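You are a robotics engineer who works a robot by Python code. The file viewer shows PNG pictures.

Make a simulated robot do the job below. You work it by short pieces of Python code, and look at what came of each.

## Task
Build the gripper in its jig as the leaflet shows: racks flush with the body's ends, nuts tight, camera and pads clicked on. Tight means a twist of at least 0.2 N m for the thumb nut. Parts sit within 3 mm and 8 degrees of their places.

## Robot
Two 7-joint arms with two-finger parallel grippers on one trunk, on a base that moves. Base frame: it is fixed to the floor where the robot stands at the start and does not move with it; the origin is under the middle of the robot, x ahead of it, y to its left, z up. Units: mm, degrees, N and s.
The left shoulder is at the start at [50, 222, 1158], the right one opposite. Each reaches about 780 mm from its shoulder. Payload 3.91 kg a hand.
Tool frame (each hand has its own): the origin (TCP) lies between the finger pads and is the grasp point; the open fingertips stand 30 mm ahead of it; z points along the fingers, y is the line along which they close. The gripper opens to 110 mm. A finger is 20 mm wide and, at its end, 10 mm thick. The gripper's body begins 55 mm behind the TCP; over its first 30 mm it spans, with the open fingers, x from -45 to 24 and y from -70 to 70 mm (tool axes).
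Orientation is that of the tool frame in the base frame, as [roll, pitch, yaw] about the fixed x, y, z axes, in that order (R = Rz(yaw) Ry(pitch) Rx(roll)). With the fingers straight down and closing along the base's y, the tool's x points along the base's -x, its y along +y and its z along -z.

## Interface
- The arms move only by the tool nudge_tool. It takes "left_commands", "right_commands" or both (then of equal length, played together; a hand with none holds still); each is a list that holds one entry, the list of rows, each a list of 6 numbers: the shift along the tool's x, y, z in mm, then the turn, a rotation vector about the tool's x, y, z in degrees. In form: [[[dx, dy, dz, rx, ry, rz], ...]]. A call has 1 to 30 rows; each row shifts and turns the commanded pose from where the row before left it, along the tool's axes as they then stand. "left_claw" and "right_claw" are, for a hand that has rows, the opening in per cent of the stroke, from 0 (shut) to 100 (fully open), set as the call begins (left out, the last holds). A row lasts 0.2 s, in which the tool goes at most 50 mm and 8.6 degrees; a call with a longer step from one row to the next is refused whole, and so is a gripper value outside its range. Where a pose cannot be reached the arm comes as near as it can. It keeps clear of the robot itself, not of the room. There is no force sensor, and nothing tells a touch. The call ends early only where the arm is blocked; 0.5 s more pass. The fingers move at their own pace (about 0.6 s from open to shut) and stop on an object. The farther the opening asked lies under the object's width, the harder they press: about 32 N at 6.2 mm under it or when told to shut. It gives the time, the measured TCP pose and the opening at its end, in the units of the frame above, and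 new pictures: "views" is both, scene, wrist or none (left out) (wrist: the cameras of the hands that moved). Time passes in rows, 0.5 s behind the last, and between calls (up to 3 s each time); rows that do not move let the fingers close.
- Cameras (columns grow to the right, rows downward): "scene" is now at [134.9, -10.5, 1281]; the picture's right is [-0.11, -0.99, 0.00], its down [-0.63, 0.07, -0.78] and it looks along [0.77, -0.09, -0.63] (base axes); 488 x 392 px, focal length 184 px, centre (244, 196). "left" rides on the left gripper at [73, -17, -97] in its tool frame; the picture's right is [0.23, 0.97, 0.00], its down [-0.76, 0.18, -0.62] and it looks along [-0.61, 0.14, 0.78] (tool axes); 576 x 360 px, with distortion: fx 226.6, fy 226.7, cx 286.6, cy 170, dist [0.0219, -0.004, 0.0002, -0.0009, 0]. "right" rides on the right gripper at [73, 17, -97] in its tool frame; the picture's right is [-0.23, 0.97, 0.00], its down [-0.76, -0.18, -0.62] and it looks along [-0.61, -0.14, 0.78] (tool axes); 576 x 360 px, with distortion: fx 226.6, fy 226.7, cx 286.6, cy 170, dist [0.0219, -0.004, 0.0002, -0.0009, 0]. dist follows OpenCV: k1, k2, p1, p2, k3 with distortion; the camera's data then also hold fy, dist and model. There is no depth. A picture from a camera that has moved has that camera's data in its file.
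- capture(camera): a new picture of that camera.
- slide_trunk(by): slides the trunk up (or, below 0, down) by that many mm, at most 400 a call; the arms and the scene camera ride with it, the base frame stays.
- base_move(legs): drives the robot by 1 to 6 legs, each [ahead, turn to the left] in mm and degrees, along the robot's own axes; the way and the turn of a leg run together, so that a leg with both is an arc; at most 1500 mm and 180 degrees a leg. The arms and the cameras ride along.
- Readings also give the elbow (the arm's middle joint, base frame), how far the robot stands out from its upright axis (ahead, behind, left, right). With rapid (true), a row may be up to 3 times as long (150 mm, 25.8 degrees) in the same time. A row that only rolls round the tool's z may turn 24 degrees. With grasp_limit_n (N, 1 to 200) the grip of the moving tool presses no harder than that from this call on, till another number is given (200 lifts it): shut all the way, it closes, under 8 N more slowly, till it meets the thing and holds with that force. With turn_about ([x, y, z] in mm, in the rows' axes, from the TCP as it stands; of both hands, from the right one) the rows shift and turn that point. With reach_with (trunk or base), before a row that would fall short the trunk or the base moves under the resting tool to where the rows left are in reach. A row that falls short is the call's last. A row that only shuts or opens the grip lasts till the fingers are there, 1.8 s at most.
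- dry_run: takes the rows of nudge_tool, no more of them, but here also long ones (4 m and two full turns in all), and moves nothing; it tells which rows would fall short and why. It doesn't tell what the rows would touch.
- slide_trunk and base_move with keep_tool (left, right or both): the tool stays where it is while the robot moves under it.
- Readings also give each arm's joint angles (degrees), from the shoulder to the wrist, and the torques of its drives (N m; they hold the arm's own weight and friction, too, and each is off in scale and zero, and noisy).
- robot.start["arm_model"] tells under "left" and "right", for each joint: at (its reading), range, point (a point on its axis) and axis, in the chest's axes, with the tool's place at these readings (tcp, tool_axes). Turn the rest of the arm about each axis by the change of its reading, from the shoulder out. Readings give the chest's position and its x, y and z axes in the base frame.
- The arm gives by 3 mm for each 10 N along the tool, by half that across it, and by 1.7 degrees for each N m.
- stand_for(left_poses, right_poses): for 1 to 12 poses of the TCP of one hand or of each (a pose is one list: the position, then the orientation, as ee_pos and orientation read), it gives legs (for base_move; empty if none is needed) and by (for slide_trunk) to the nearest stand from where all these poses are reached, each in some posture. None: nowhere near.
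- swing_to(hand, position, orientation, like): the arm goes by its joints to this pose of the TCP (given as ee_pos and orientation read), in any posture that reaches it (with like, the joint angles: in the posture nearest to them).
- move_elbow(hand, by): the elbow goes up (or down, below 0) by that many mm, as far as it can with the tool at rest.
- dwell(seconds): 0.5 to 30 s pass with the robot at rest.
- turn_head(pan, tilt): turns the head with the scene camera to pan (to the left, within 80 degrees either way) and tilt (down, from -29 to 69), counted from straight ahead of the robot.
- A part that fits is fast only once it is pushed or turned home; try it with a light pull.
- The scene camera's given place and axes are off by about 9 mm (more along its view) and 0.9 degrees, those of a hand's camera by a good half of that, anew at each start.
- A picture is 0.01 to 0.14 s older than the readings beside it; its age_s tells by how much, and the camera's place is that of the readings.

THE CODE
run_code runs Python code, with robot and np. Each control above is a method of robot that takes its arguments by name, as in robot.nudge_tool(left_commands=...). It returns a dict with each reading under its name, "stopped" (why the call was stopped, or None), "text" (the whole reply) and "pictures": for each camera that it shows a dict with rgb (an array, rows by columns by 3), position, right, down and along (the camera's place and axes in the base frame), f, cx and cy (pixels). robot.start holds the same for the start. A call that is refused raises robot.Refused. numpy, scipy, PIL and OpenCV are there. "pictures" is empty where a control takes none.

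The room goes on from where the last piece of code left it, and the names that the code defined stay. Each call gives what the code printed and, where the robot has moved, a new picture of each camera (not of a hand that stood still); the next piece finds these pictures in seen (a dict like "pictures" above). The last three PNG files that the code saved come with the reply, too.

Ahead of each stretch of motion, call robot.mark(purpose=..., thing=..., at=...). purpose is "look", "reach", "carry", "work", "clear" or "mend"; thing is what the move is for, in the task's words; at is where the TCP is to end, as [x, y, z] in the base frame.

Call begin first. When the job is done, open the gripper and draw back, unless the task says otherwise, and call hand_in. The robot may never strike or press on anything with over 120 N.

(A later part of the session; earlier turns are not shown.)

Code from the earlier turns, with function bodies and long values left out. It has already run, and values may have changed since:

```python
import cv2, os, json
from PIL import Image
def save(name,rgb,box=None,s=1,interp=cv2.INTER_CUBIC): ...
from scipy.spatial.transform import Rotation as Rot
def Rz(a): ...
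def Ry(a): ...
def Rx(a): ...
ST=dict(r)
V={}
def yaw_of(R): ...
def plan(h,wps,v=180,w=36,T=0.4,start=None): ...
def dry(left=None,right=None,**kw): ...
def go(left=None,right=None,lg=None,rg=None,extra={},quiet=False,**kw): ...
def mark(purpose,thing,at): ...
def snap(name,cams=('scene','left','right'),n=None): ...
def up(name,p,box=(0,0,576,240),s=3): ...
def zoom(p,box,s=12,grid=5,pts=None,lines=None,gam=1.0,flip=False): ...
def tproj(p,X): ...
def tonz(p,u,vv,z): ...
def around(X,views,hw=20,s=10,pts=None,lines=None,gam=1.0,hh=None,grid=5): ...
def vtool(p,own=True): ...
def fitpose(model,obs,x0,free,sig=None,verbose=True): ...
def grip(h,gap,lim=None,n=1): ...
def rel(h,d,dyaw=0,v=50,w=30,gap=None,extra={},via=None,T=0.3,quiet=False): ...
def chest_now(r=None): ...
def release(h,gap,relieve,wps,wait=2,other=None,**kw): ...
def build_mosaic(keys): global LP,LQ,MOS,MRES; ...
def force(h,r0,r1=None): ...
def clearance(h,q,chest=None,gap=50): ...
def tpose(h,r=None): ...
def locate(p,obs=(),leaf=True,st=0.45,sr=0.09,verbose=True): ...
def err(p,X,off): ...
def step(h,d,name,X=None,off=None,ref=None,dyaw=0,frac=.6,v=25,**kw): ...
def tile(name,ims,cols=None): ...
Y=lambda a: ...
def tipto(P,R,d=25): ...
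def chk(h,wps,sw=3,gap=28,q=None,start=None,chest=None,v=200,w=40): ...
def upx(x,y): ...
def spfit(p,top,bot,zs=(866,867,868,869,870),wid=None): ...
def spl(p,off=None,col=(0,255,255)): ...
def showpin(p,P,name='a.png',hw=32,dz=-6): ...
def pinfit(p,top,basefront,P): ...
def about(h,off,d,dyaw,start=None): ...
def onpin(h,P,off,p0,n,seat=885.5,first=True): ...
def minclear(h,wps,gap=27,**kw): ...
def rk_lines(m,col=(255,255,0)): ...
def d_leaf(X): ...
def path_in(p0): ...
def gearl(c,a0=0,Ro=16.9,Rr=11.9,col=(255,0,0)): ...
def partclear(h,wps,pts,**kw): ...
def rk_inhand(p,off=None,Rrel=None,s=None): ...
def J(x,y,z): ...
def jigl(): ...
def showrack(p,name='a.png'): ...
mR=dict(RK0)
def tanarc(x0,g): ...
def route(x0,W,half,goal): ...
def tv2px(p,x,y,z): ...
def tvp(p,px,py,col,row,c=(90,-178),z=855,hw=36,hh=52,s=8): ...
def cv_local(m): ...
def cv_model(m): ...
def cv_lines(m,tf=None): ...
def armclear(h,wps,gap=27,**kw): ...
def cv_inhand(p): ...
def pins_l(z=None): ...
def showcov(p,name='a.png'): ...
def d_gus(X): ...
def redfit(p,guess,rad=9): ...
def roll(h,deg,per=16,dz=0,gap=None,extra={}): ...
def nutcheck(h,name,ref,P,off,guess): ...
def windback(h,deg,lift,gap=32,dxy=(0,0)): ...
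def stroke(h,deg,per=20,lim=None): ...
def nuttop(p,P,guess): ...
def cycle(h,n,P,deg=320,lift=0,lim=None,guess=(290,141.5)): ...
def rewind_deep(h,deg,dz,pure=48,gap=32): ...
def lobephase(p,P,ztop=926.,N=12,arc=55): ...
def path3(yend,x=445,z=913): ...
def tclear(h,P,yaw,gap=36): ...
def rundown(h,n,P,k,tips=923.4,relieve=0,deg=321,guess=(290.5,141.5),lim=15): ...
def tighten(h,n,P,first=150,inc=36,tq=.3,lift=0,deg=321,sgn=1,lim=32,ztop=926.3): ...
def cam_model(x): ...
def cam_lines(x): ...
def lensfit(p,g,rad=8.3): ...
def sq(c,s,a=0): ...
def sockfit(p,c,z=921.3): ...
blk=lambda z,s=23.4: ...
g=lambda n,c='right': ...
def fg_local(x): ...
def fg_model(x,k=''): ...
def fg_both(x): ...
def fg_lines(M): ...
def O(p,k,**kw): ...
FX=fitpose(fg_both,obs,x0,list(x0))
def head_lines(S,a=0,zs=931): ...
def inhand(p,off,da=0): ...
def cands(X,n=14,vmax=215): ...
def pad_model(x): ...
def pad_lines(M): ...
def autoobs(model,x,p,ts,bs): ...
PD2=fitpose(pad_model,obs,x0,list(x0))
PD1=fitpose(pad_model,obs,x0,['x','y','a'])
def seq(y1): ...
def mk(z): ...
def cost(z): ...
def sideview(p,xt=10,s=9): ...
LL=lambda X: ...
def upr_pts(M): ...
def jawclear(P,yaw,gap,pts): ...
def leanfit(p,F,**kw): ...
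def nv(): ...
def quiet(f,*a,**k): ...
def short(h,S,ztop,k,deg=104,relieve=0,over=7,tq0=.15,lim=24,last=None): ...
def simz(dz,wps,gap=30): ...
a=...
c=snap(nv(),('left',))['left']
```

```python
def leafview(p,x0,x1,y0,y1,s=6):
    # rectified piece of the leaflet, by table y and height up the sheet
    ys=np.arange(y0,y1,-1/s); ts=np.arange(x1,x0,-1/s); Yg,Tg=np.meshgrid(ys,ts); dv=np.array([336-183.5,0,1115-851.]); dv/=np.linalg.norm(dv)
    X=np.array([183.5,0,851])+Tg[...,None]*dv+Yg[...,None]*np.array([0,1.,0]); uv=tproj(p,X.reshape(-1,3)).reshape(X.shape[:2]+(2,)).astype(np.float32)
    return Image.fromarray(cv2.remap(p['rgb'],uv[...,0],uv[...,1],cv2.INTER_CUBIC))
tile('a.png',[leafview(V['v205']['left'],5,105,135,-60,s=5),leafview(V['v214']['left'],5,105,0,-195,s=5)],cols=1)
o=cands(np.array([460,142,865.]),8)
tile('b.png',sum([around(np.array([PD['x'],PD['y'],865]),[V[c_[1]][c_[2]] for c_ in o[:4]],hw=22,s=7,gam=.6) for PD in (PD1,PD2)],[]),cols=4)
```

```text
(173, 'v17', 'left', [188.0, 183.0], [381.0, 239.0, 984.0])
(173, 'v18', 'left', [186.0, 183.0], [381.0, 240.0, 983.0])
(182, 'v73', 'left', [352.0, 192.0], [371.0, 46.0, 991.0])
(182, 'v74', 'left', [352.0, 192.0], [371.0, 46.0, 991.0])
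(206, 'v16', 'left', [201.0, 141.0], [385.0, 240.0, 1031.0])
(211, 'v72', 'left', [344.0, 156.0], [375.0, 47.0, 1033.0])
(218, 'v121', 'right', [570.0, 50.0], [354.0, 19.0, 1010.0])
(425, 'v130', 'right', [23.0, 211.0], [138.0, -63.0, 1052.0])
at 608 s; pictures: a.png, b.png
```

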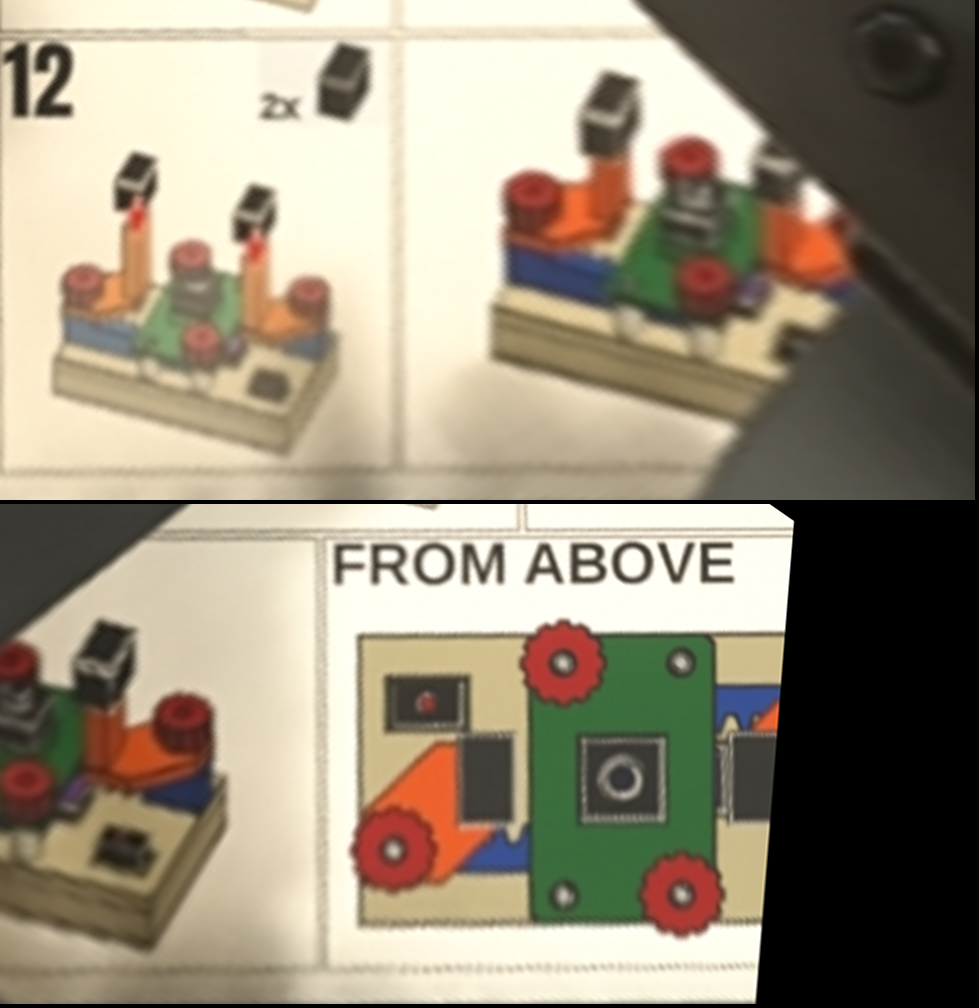

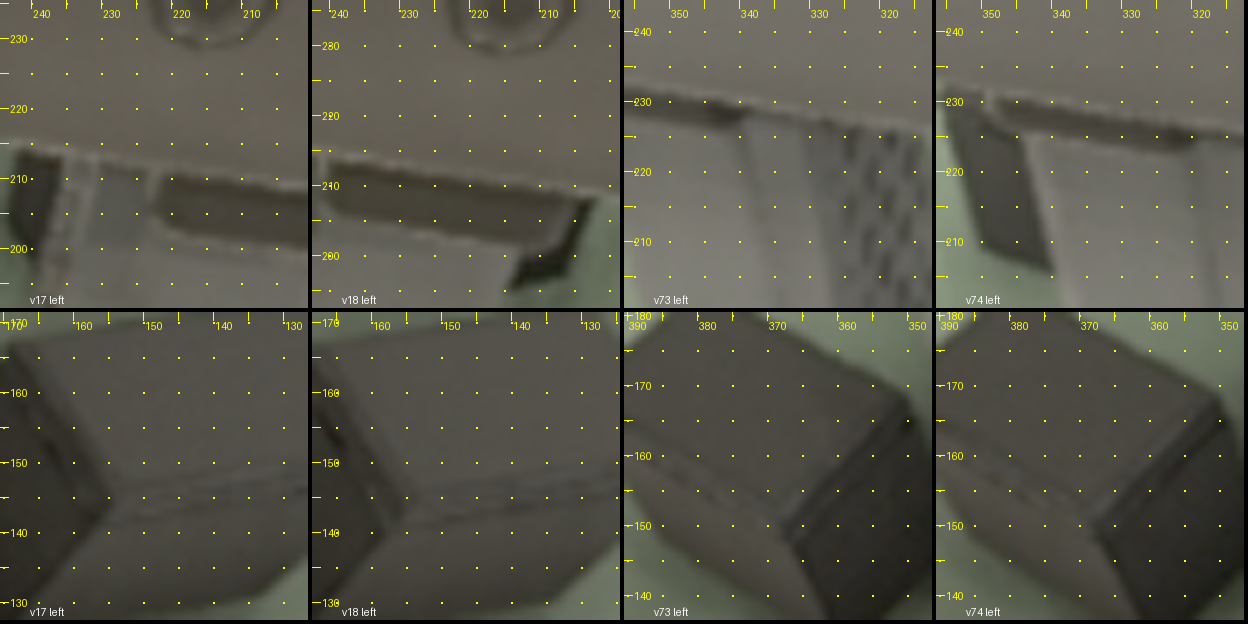

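```python
P0,R0=tpose('left'); FU=dict(FX,x=123.4,y=-70.3,z=912.5,a=-1.5,rx=0,ry=0); ptsU=upr_pts(fg_model(FU))
print(jawclear(vtool(c)[0],74.5,31,ptsU))
wc=[(P0+[0,0,14],R0,50),((130,-78,1022),Y(80),110)]
w3=[((135,60,1025),Y(112)),((140,245,1000),Y(150)),((235,320,965),Y(173)),((355,322,950),Y(173)),((432,285,945),Y(173)),((436,200,935),Y(173)),((429.1,134.8,925),Y(173.2))]
A=plan('left',wc,w=40); print(min(jawclear(x[:3],yaw_of(Rot.from_quat(x[3:]).as_matrix()),31,ptsU) for x in A[::2]))
q0=np.array(ST['left_joint angles']); cp,cR=chest_now(); simz(0,wc+w3+[((429.1,134.8,890),Y(173.2))],42)
print(armclear('left',wc+w3,42,w=40),minclear('left',wc+w3,42,w=40)); dry(left=wc+w3,w=40)
```

```text
8.819454471544256
8.852861107809447
   [125. -73. 972.] 75 err 0.0 [ 98.  57. 326.] margin 30 j6 [ 80.  38. -84.  49. -96.  85.   3.]
   [ 130  -78 1022] 80 err 0.0 [ 99.  64. 325.] margin 24 j6 [ 85.  38. -83.  48. -95.  91.   7.]
   [ 135   60 1025] 112 err 0.0 [ 57.  83. 219.] margin 24 j6 [ 81.  65. -81.  98. -93.  91.  61.]
   [ 140  245 1000] 150 err 0.0 [ 61.  66. 166.] margin 5 j4 [ 75.  94. -85. 139. -97.  82. 112.]
   [235 320 965] 173 err 0.0 [ 95.  35. 165.] margin 3 j4 [  69.  120.  -96.  139. -102.   66.  110.]
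   [355 322 950] 173 err 0.1 [ 51.  25. 111.] margin 5 j4 [ 70. 123. -99. 116. -91.  62.  82.]
   [432 285 945] 173 err 0.1 [48. 28. 34.] margin 24 j2 [ 72. 114. -99.  94. -84.  65.  68.]
   [436 200 935] 173 err 0.0 [48. 45. 30.] margin 33 j2 [ 73.  98. -97.  80. -83.  68.  70.]
   [429. 135. 925.] 173 err 0.0 [31. 44. 30.] margin 46 j6 [ 74.  85. -96.  67. -82.  69.  70.]
   [429. 135. 890.] 173 err 0.0 [20. 36. 37.] margin 46 j6 [ 70.  82. -98.  63. -79.  64.  68.]
(array([31.4, 24.9, 31.4]), array([429., 135., 925.])) [ 25.  258.2 319.8 962.3]
rows 29 every row is in reach
at 608 s; pictures: scene
```

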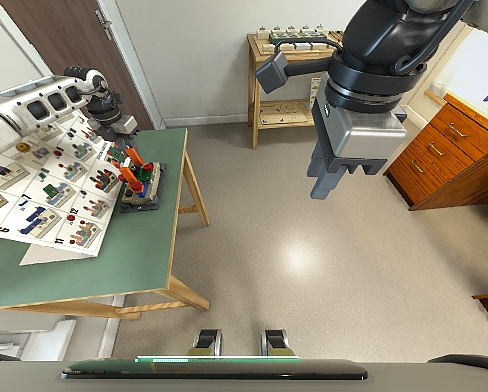

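```python
mark('clear','thumb nut on the rear finger stud',(130,-78,1022))
release('left',31,(0,0,0),wc,w=36)
p=snap(nv(),('left',))['left']; locate(p); vR=p
up('a.png',p,box=(180,30,420,230),s=5)
```

```text
left [128.6, -77.88, 1022.14] read [ 128.8  -78.7 1021.2] yaw 80.14 z-axis [-0.28, -0.18] gap 31.7 
   q [85.3, 37.8, -82.7, 48.5, -95.5, 90.7, 7.1] tq [14.17, 0.6, 3.81, 0.81, -0.13, 0.06, 0.14] elb [ 193.7  200.7 1211.2]
t 610.7 stopped None base [-156.   544.6] -96.4 chest [-158.1  542.3 1228.2]
('v245', 'left') n 85 corr [-0.3 -0.3 -0.2] rms 0.13 pts [] tool [128.29, -77.97, 1022.15]
at 611 s; pictures: scene, left, a.png
```

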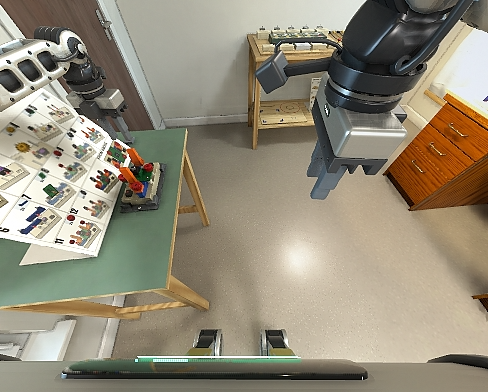

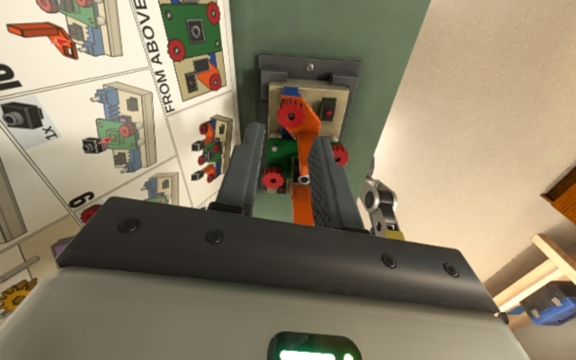

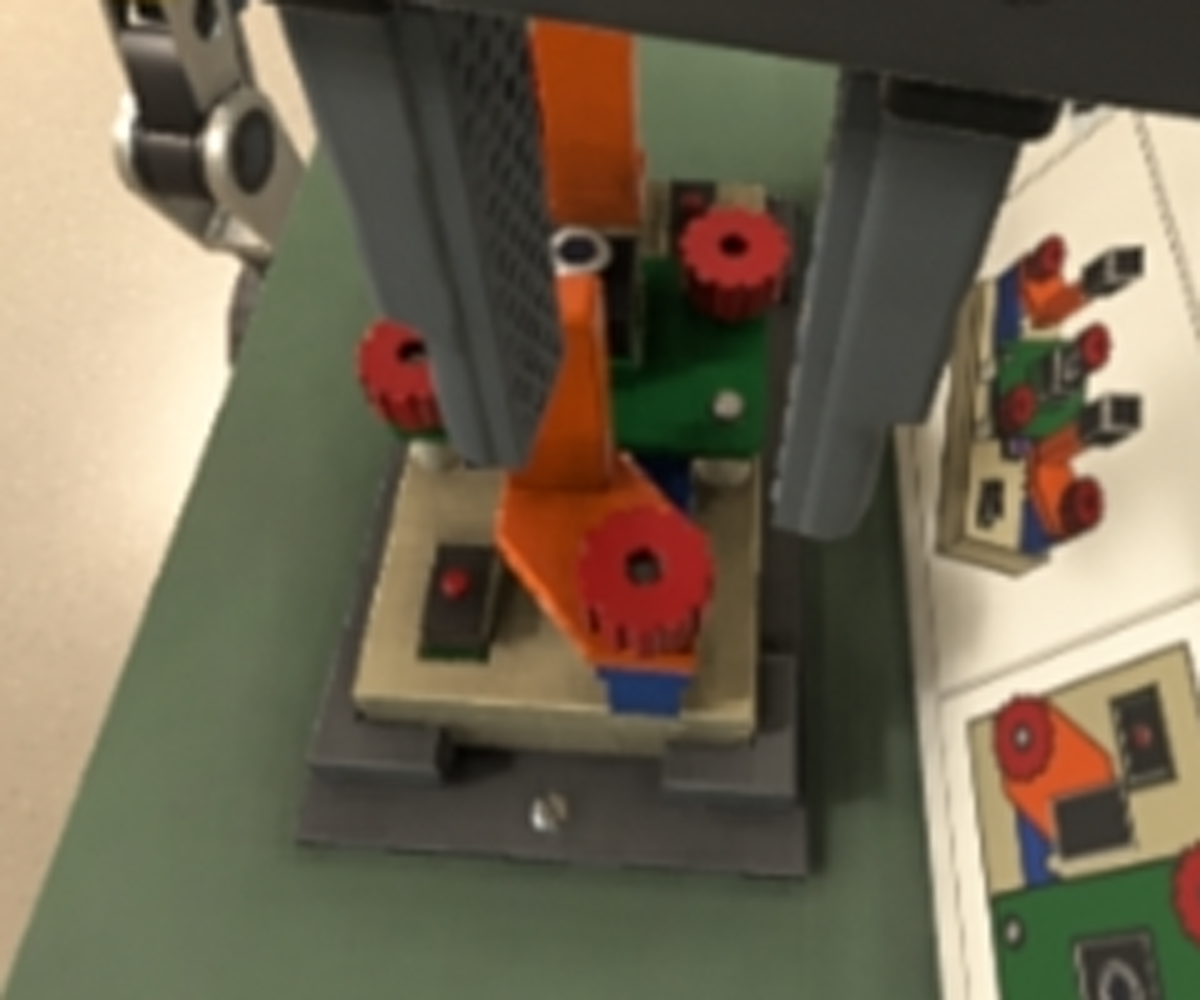

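```python
w3=[((135,60,1025),Y(112)),((142,245,1000),Y(150)),((235,324,965),Y(173)),((355,326,950),Y(173)),((432,288,945),Y(173)),((433,185,932),Y(173))]
t=dry(left=w3,w=40); print(armclear('left',w3,42,w=40),minclear('left',w3,42,w=40))
if 'every row' in t:
    mark('reach','first pad',(429.1,134.8,892))
    go(left=w3,lg=42,w=40)
    p=snap(nv(),('left',))['left']; locate(p); vP=p
    print(clearance('left',np.array(ST['left_joint angles']),None,42))
    q0=np.array(ST['left_joint angles']); cp,cR=chest_now(); simz(0,[((429.1,134.8,920),Y(173.2)),((429.1,134.8,892),Y(173.2))],42)
    tile('a.png',around(np.array([PD2['x'],PD2['y'],865]),[p],hw=35,s=10,gam=.6,lines=pad_lines(pad_model(PD2)))+around(np.array([PD1['x'],PD1['y'],865]),[p],hw=35,s=10,gam=.6,lines=pad_lines(pad_model(PD1))),cols=2)
```

```text
rows 24 every row is in reach
(array([44.2, 28.8, 33.3]), array([433., 185., 932.])) [ 28.9 258.2 323.7 962.3]
left [434.83, 186.75, 931.66] read [434.7 186.4 931.5] yaw 172.87 z-axis [0.07, 0.23] gap 42.7 
   q [72.1, 95.3, -95.5, 77.0, -82.8, 67.9, 69.6] tq [3.9, 4.72, 5.2, -0.58, -0.24, -0.05, 0.23] elb [ 353.7  440.3 1227.4]
t 615.9 stopped None base [-156.   544.6] -96.4 chest [-158.1  541.7 1228.3]
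('v246', 'left') no landmarks; tool [434.82, 186.74, 931.67]
(np.float64(46.295290840760785), np.float64(45.26400465399973), np.float64(30.809763488076214))
   [429. 135. 920.] 173 err 0.0 [29. 43. 32.] margin 46 j6 [ 72.  85. -95.  66. -82.  69.  69.]
   [429. 135. 892.] 173 err 0.0 [20. 36. 37.] margin 46 j6 [ 69.  83. -97.  63. -79.  64.  68.]
at 616 s; pictures: scene, left, a.png
```

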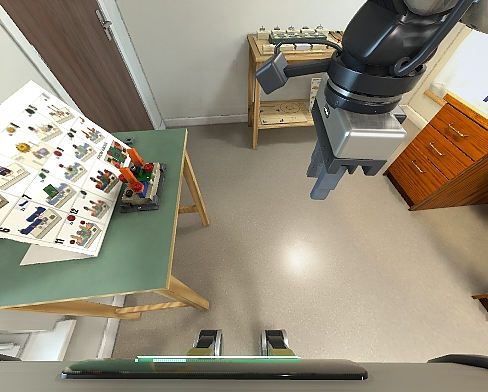

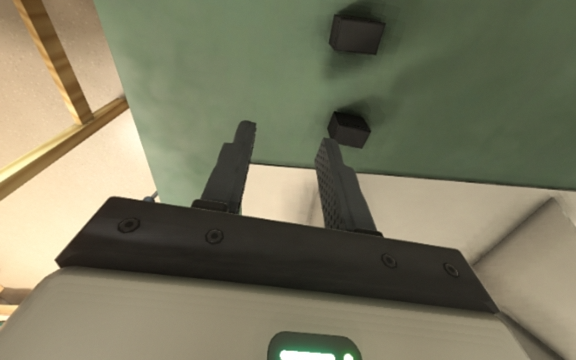

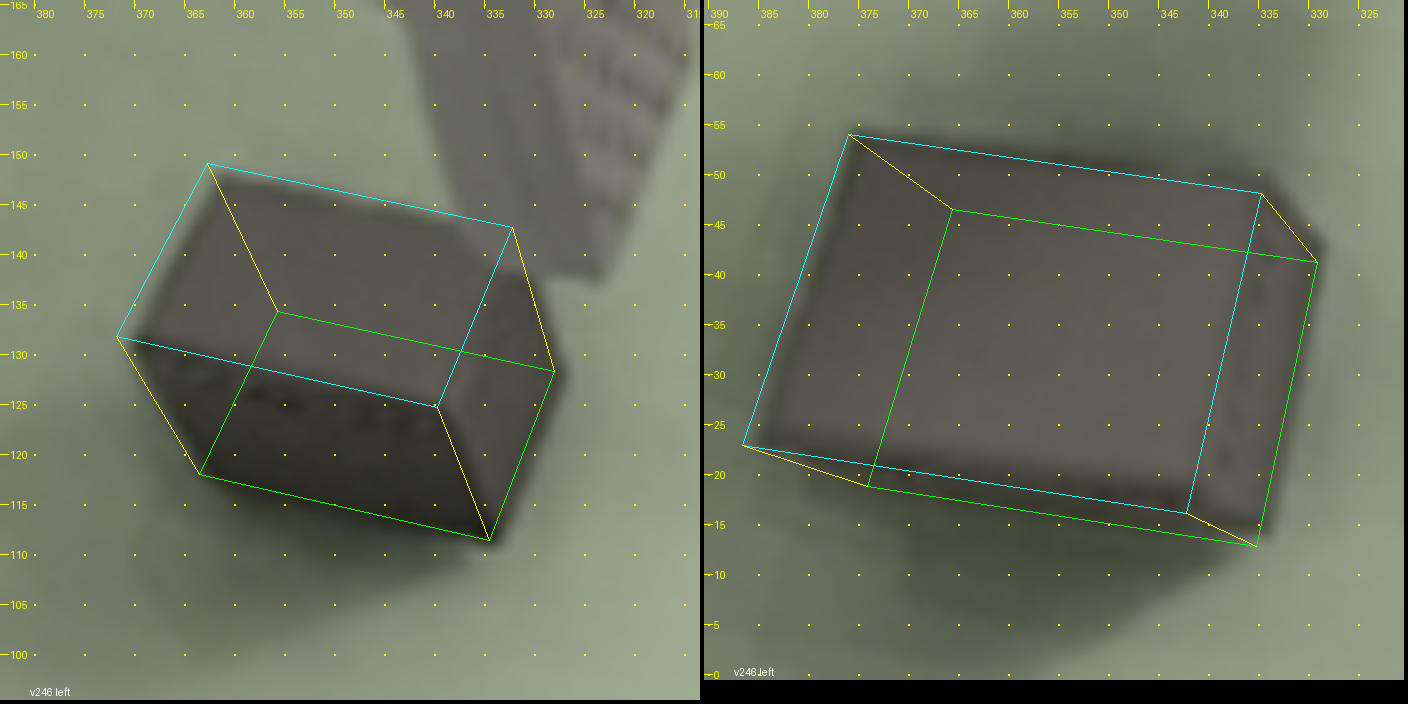

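```python
w4=[((429.4,136,920),Y(173.2)),((429.4,135.7,891),Y(173.2),60)]
t=dry(left=w4,v=110)
if 'every row' in t:
    go(left=w4,v=110,T=.3)
    p=snap(nv(),('left',))['left']; locate(p); vP2=p
    print(clearance('left',np.array(ST['left_joint angles']),None,42))
    tile('a.png',around(np.array([PD2['x'],PD2['y'],865]),[p],hw=45,s=10,gam=.55,lines=pad_lines(pad_model(PD2)))+around(np.array([PD2['x'],PD2['y'],865]),[p],hw=45,s=10,gam=.55),cols=2)
```

```text
rows 7 every row is in reach
left [429.57, 134.25, 892.84] read [430.5 133.5 893.1] yaw 173.41 z-axis [0.11, 0.24] gap 42.7 
   q [67.9, 82.3, -95.7, 62.7, -79.3, 64.4, 68.0] tq [5.8, 5.2, 4.19, -0.36, -0.26, -0.1, 0.22] elb [ 341.8  381.  1202.6]
t 617.7 stopped None base [-156.   544.6] -96.4 chest [-158.2  541.7 1228.3]
('v247', 'left') no landmarks; tool [429.55, 134.25, 892.86]
(np.float64(20.758378314480574), np.float64(37.143305815761664), np.float64(36.49659506811304))
at 618 s; pictures: scene, left, a.png
```

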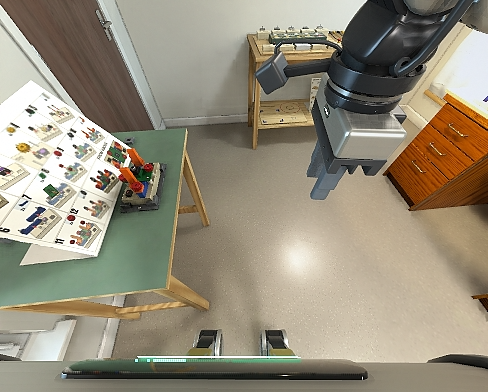

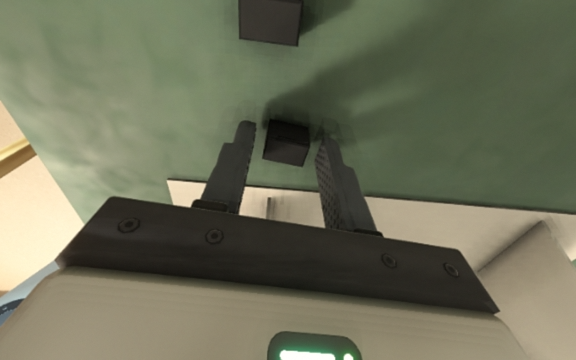

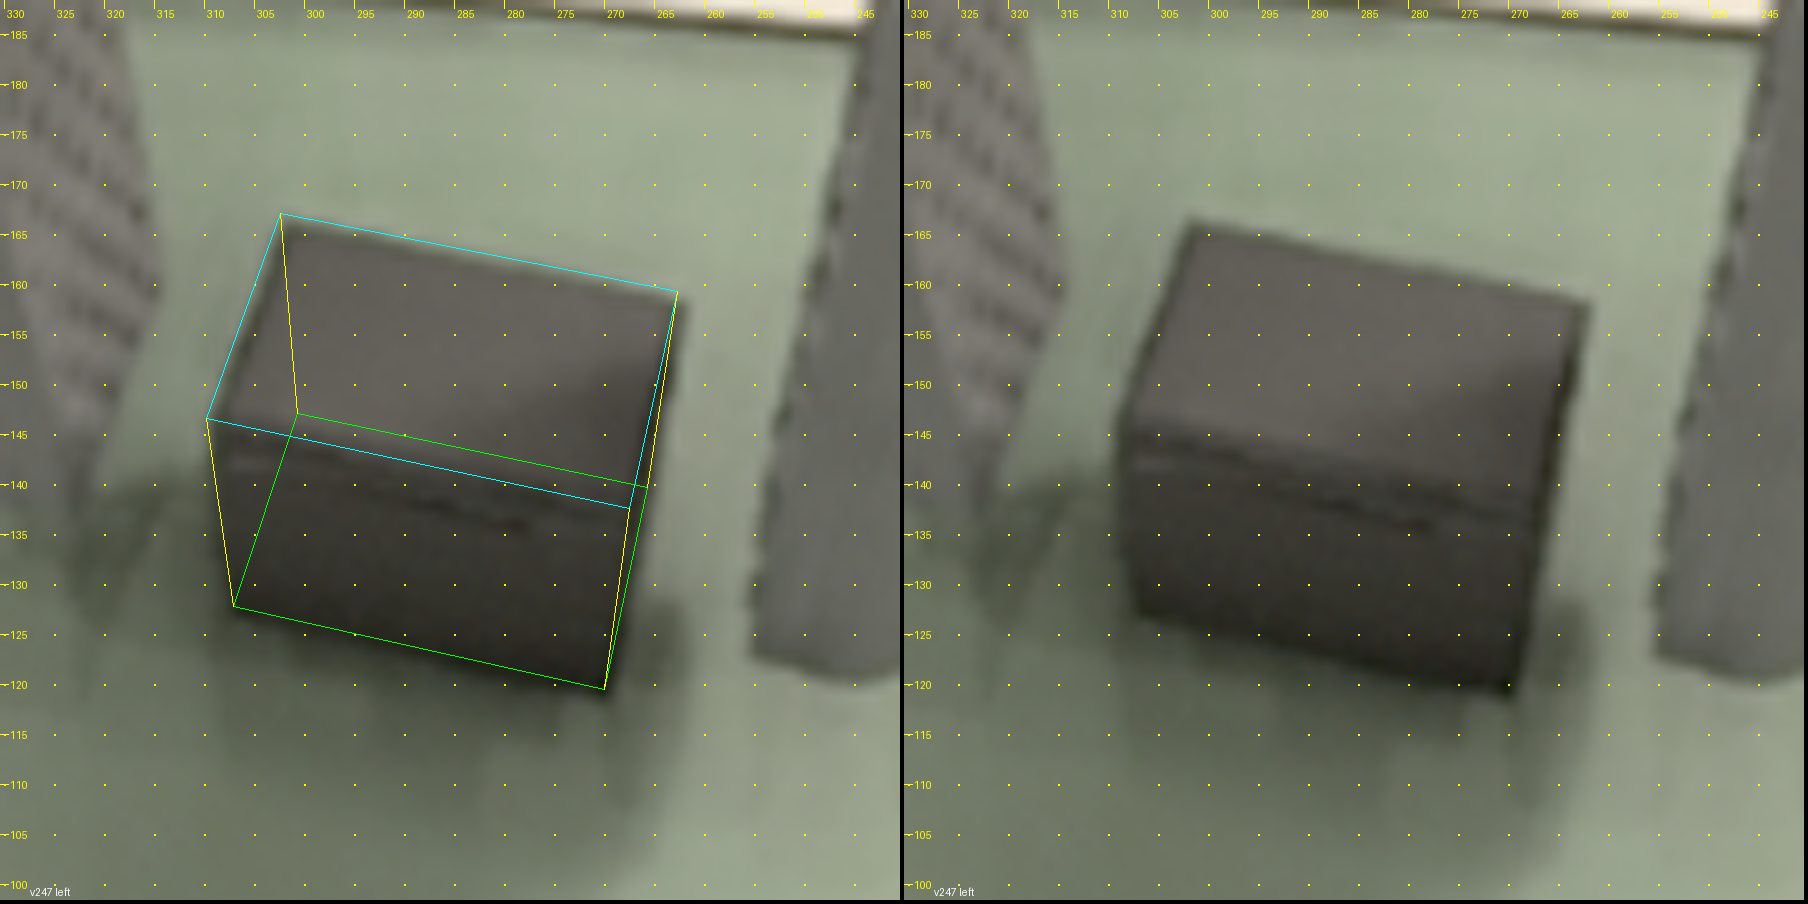

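```python
grip('left',0,lim=32); p=snap(nv(),('left',))['left']; locate(p); vP3=p
tile('a.png',[zoom(p,(250,105,325,180),s=13,flip=True,gam=.55)])
```

```text
left [429.4, 133.89, 891.93] read [430.8 133.8 891. ] yaw 173.25 z-axis [0.13, 0.14] gap 26.2 
   q [67.9, 82.1, -95.7, 62.5, -79.3, 64.5, 67.9] tq [6.22, 5.32, 4.14, -0.4, -0.09, -0.12, 0.18] elb [ 341.8  381.  1202.6]
t 618.8 stopped None base [-156.   544.6] -96.4 chest [-158.3  541.6 1228.3]
('v248', 'left') no landmarks; tool [429.39, 133.89, 891.95]
at 619 s; pictures: scene, left, a.png
```

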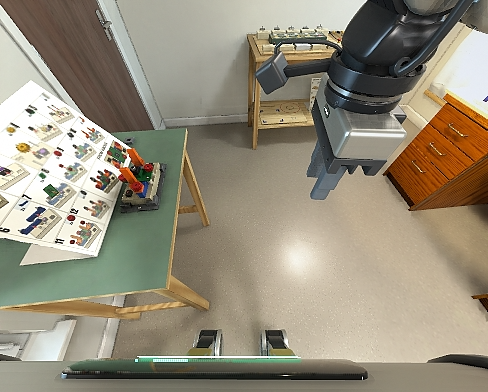

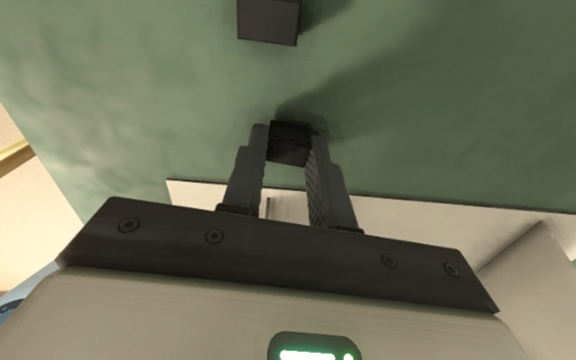

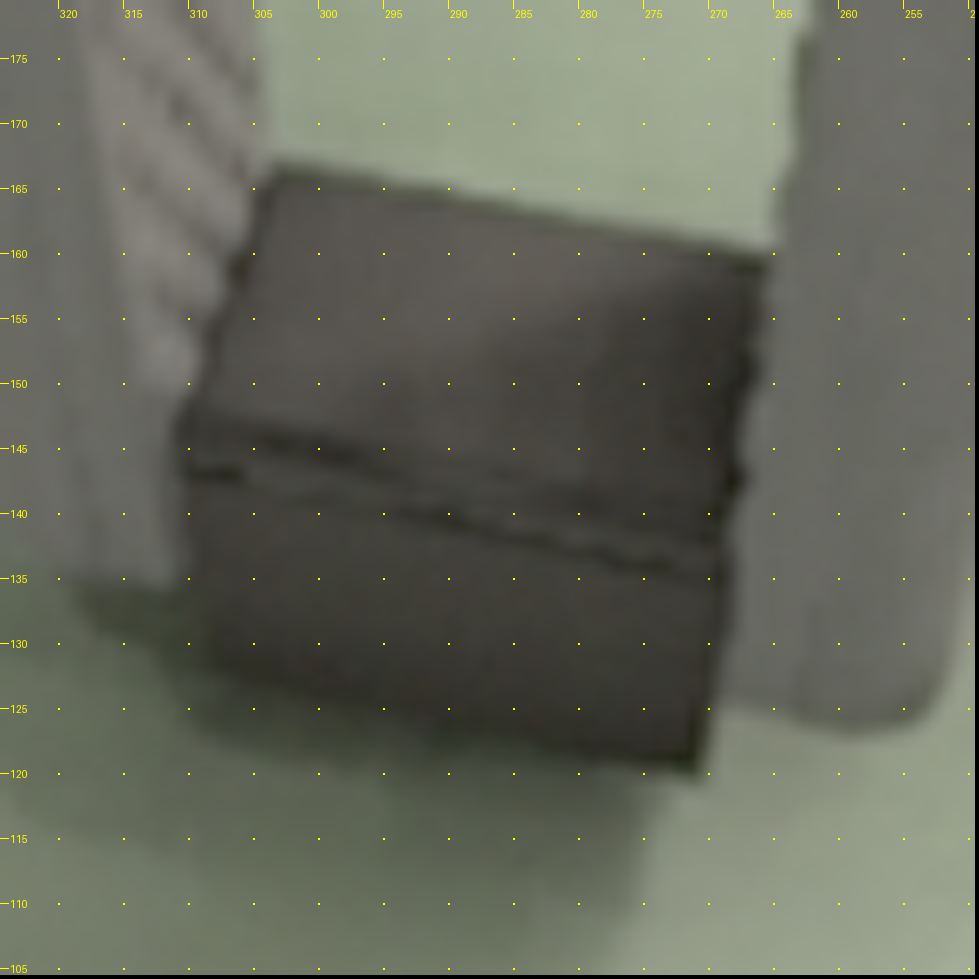

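```python
w5=[((429.5,136,915),Y(173.2),90),((433,200,937),Y(173)),((432,288,947),Y(173)),((355,326,952),Y(173)),((235,324,970),Y(173)),((140,245,1020),Y(150)),((112,60,1052),Y(108)),((103.6,-42.5,1054),Y(89)),((103.6,-42.5,1046),Y(89),50)]
t=dry(left=w5,w=40); print(armclear('left',w5,27,w=40),minclear('left',w5,27,w=40))
if 'every row' in t:
    mark('carry','first pad onto the rear finger',(103.6,-42.5,998))
    go(left=w5,w=40)
    p=snap(nv(),('left',))['left']; locate(p); vQ=p
    tile('a.png',[zoom(p,(245,85,330,180),s=11,flip=True,gam=.6)])
```

```text
rows 27 every row is in reach
(array([20.1, 29.1, 33.6]), array([429., 134., 892.])) [ 29.1 261.6 324.1 966.1]
left [104.83, -42.65, 1046.16] read [ 105.8  -42.9 1045.2] yaw 88.86 z-axis [0.02, -0.27] gap 26.2 
   q [84.5, 44.1, -78.7, 66.6, -96.7, 95.1, 27.1] tq [13.23, 0.61, 5.63, 0.62, -0.11, -0.16, 0.13] elb [ 224.9  220.9 1214.3]
t 624.7 stopped None base [-156.   544.6] -96.4 chest [-158.4  541.4 1230.1]
('v249', 'left') n 117 corr [ 0.3  0.4 -0.2] rms 0.14 pts [] tool [104.82, -42.14, 1046.09]
at 625 s; pictures: scene, left, a.png
```

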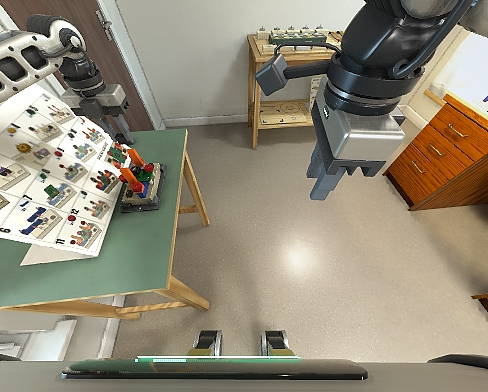

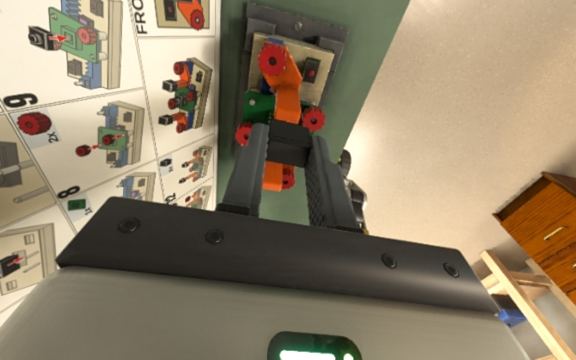

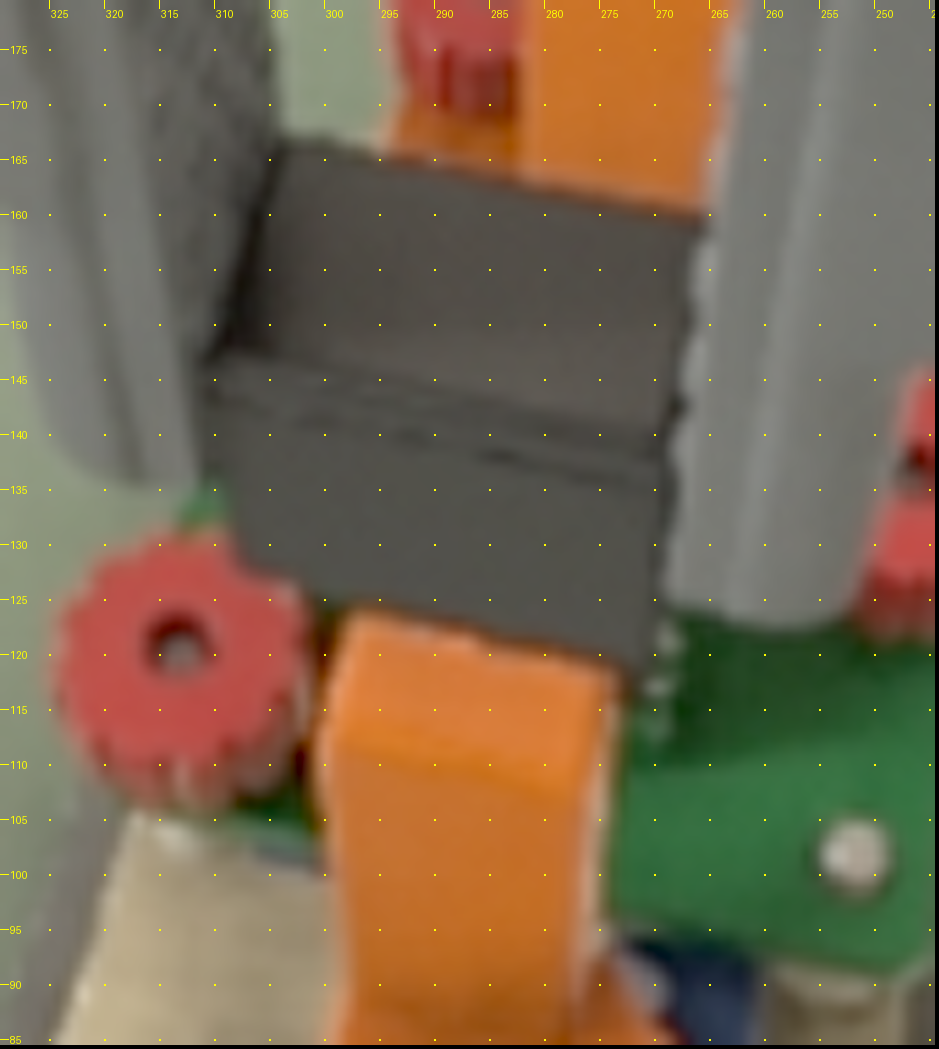

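```python
tp,tR=vtool(vQ)
def padhand(x,p=None):
    tp,tR=vtool(p or vQ); Rl=tR@Rz(x['a'])@Ry(x['ry'])@Rx(x['rx']); c=tp+tR@np.array([x['x'],x['y'],x['z']]); M={}
    for nm,(i,j) in dict(pp=(1,1),pm=(1,-1),mm=(-1,-1),mp=(-1,1)).items():
        M['b'+nm]=c+Rl@[i*x['w']/2,j*x['l']/2,0]; M['t'+nm]=c+Rl@[i*x['w']/2,j*x['l']/2,-x['h']]
    return M
H0=dict(x=0.2,y=0,z=41.15,a=0,rx=0,ry=0,l=26.3,w=16.28,h=24.33)
print({k:np.round(tproj(vQ,v_)[0],1).tolist() for k,v_ in padhand(H0).items()})
H1=fitpose(padhand,O(vQ,'',tmp=(303.8,166.8),tmm=(264.8,160),bpp=(308.2,127.7),bpm=(271,119.8)),H0,['x','y','z','a','ry'],sig=dict(z=.6,ry=.7,a=1))
print([np.round(tonz(vQ,*q,977),2).tolist() for q in ((300.3,112.3),(275.3,107),(297.7,124),(273.3,119))])
M=fg_model(FU); print({k:np.round(tproj(vQ,M[k])[0],1).tolist() for k in M if k[0] in 'ubABCDEF'})
tile('a.png',[zoom(vQ,(245,30,330,130),s=9,flip=True,gam=.7,lines=[(tproj(vQ,l),c_) for l,c_ in fg_lines(M)[2:]+pad_lines(padhand(H1))]),zoom(vQ,(245,30,330,130),s=9,flip=True,gam=.9)],cols=2)
```

```text
{'bpp': [308.0, 127.6], 'tpp': [310.9, 146.5], 'bpm': [270.6, 119.4], 'tpm': [268.3, 137.7], 'bmm': [266.3, 139.8], 'tmm': [263.5, 159.5], 'bmp': [301.5, 147.0], 'tmp': [303.5, 167.2]}
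{'x': '-0.23+-0.29', 'y': '0.48+-0.12', 'z': '41.80+-0.47', 'a': '-0.69+-0.38', 'ry': '-0.02+-0.57'} res [ 0.3  0.3 -0.4 -0.2  0.1 -0.1  0.   0.1]
[[95.06, -48.37, 977.0], [115.18, -48.39, 977.0], [94.59, -38.11, 977.0], [114.9, -38.14, 977.0]]
{'upp': [274.2, 119.2], 'bpp': [276.6, 93.8], 'upm': [276.5, 109.0], 'bpm': [278.5, 85.1], 'umm': [300.6, 114.7], 'bmm': [297.8, 89.9], 'ump': [297.6, 124.6], 'bmp': [295.4, 98.5], 'A': [264.7, 42.3], 'A0': [265.2, 41.0], 'B': [260.2, 70.0], 'B0': [260.8, 68.2], 'C': [275.8, 94.3], 'C0': [276.1, 92.0], 'D': [295.9, 99.2], 'D0': [295.7, 96.9], 'E': [301.5, 78.9], 'E0': [301.2, 76.9], 'F': [286.3, 48.4], 'F0': [286.3, 47.0]}
at 625 s; pictures: a.png
```

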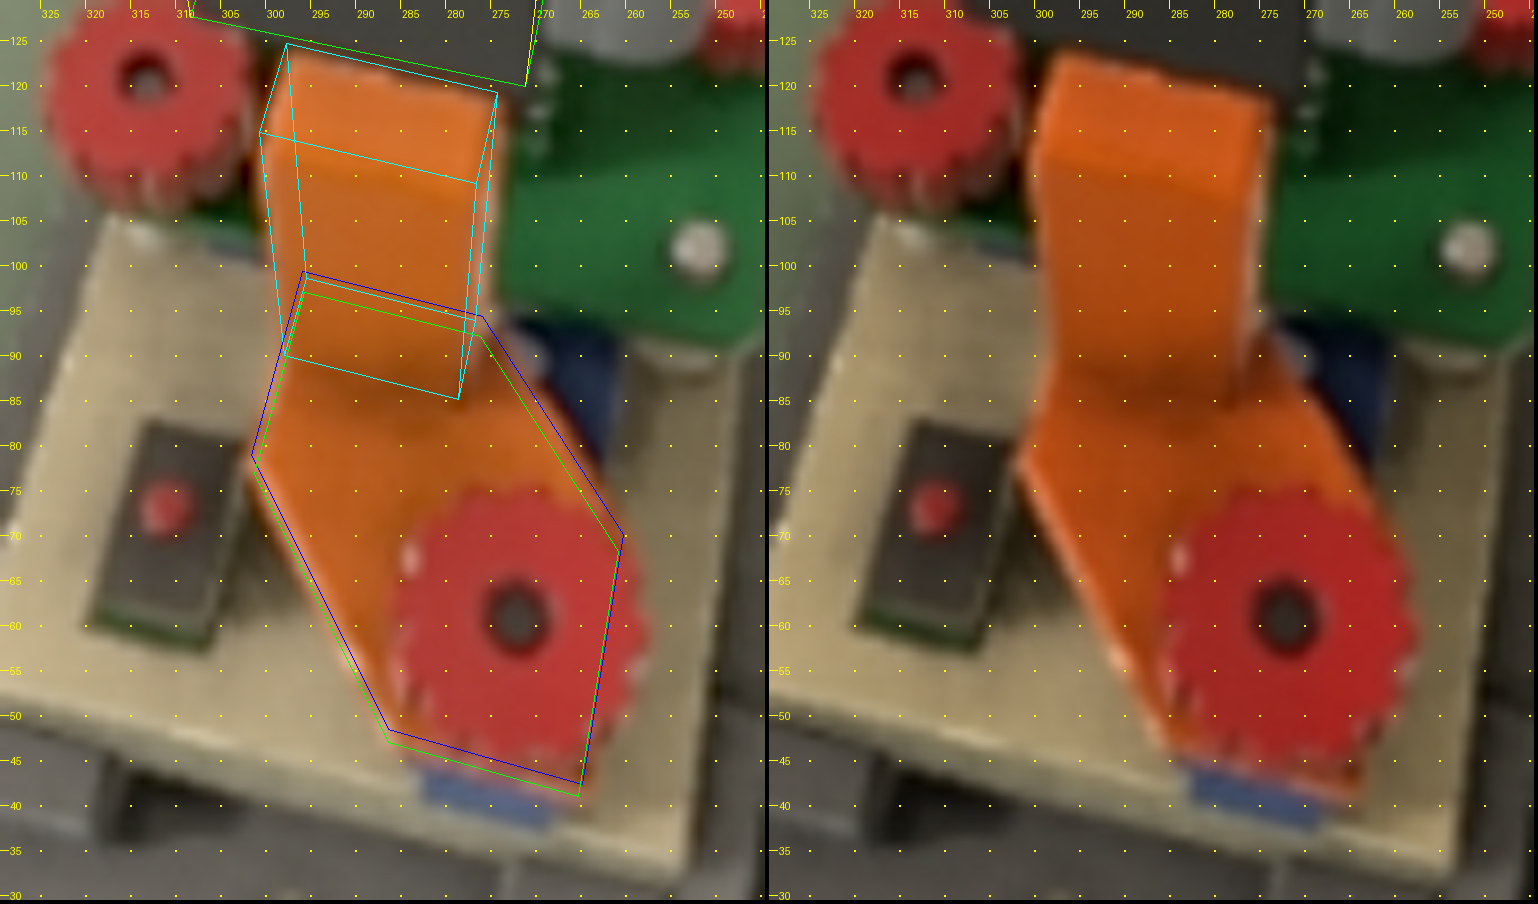

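```python
UR=np.array([104.9,-43.25,977.]); offP=np.array([-0.1,0.35,41.5])
e=err(vQ,UR+[0,0,1.8],offP)
p,e=step('left',e,nv(),UR+[0,0,1.8],offP,ref=vQ,dyaw=0.7,v=35); vQ2=p
up('a.png',p,box=(220,50,360,190),s=6)
```

```text
part at [104.44, -42.13, 1004.59] yaw 89.01 error [0.46, -1.12, -25.79]
left [104.14, -43.28, 1021.3] read [ 105.4  -43.7 1020.7] yaw 89.61 z-axis [0.05, -0.21] gap 26.2 
   q [82.0, 43.9, -79.3, 66.3, -97.5, 92.2, 27.7] tq [13.03, 0.87, 4.73, 1.35, -0.21, -0.15, 0.18] elb [ 221.7  219.8 1201.9]
t 626.2 stopped None base [-156.   544.6] -96.4 chest [-158.5  541.4 1230.1]
('v250', 'left') n 103 corr [-0.   0.3 -0.2] rms 0.10 pts [] tool [103.93, -42.93, 1021.25]
part at [103.53, -42.91, 979.75] yaw 89.63 error [1.37, -0.34, -0.95]
force ([-0.2, -0.0, 1.5], -0.04)
at 626 s; pictures: scene, left, a.png
```

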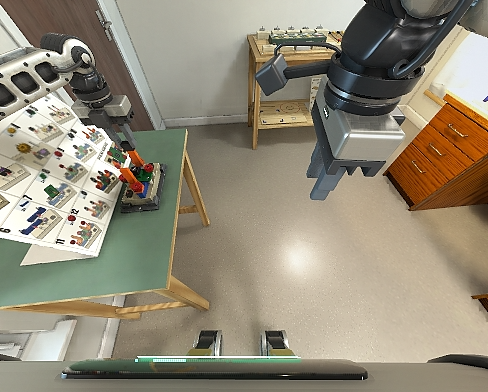

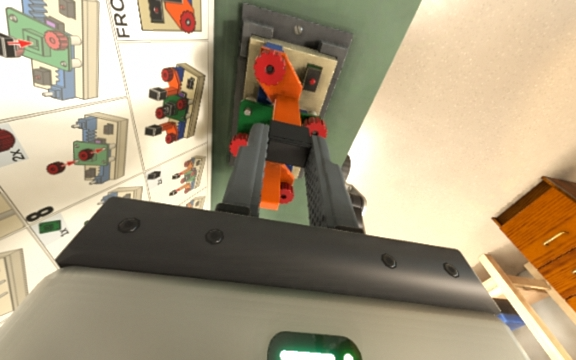

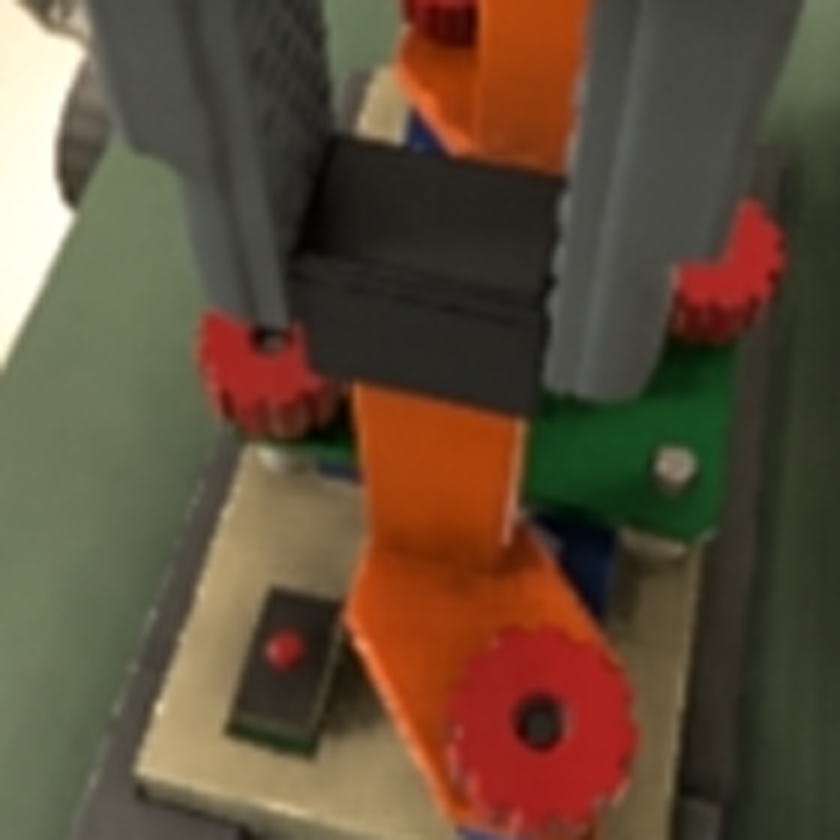

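```python
p,e=step('left',(1.2,-0.35,-1.7),nv(),UR,offP,ref=vQ2,dyaw=0.2,v=10); vQ3=p
FU2=dict(FU,x=124.5,y=-70.7,a=-0.3)
tile('a.png',[zoom(p,(250,80,330,175),s=9,flip=True,gam=.7,lines=[(tproj(p,l),c_) for l,c_ in fg_lines(fg_model(FU2))[2:]+pad_lines(padhand(H1,p))])])
```

```text
left [104.57, -44.16, 1019.68] read [ 105.2  -44.6 1019.4] yaw 90.08 z-axis [0.03, -0.25] gap 26.2 
   q [81.8, 43.8, -79.3, 65.9, -97.5, 92.0, 27.9] tq [12.27, 1.1, 4.83, 1.28, -0.17, -0.14, 0.14] elb [ 221.6  221.4 1200. ]
t 626.9 stopped None base [-156.   544.6] -96.4 chest [-158.5  541.4 1230.1]
('v251', 'left') n 103 corr [0.6 0.2 0.2] rms 0.11 pts [] tool [105.11, -43.83, 1019.94]
part at [104.72, -43.83, 978.44] yaw 90.09 error [0.18, 0.58, -1.44]
force ([0.1, -0.1, 0.6], 0.04)
at 627 s; pictures: scene, a.png
```

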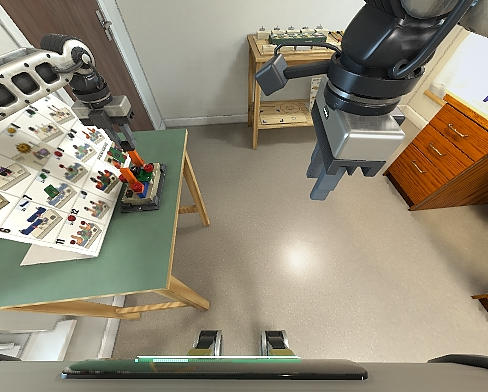

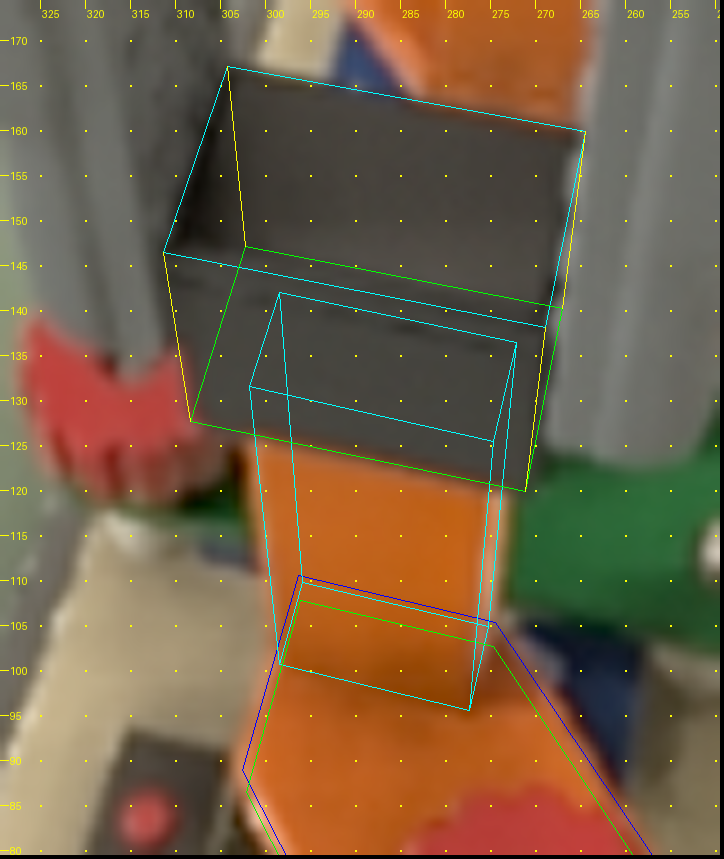

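```python
p,e=step('left',(0.1,0.45,-5.0),nv(),UR,offP,ref=vQ3,frac=.2,v=8); vQ4=p
tile('a.png',[zoom(p,(250,80,330,175),s=9,flip=True,gam=.7,lines=[(tproj(p,l),c_) for l,c_ in fg_lines(fg_model(FU2))[2:]+pad_lines(padhand(H1,p))])])
```

```text
left [105.99, -43.69, 1016.23] read [ 106.4  -43.9 1016.1] yaw 90.05 z-axis [-0.02, -0.25] gap 26.2 
   q [81.4, 44.0, -79.3, 66.0, -97.6, 91.6, 27.9] tq [12.9, 0.16, 4.76, 0.83, -0.19, -0.16, 0.16] elb [ 223.   224.4 1198.7]
t 628.0 stopped None base [-156.   544.6] -96.4 chest [-158.3  541.2 1230.1]
('v252', 'left') n 100 corr [-0.1  0.3 -0.6] rms 0.12 pts [] tool [105.76, -43.21, 1015.72]
part at [105.33, -43.2, 974.22] yaw 90.12 error [-0.43, -0.05, 2.78]
force ([-0.0, 0.2, -0.4], -0.02)
at 628 s; pictures: scene, left, a.png
```

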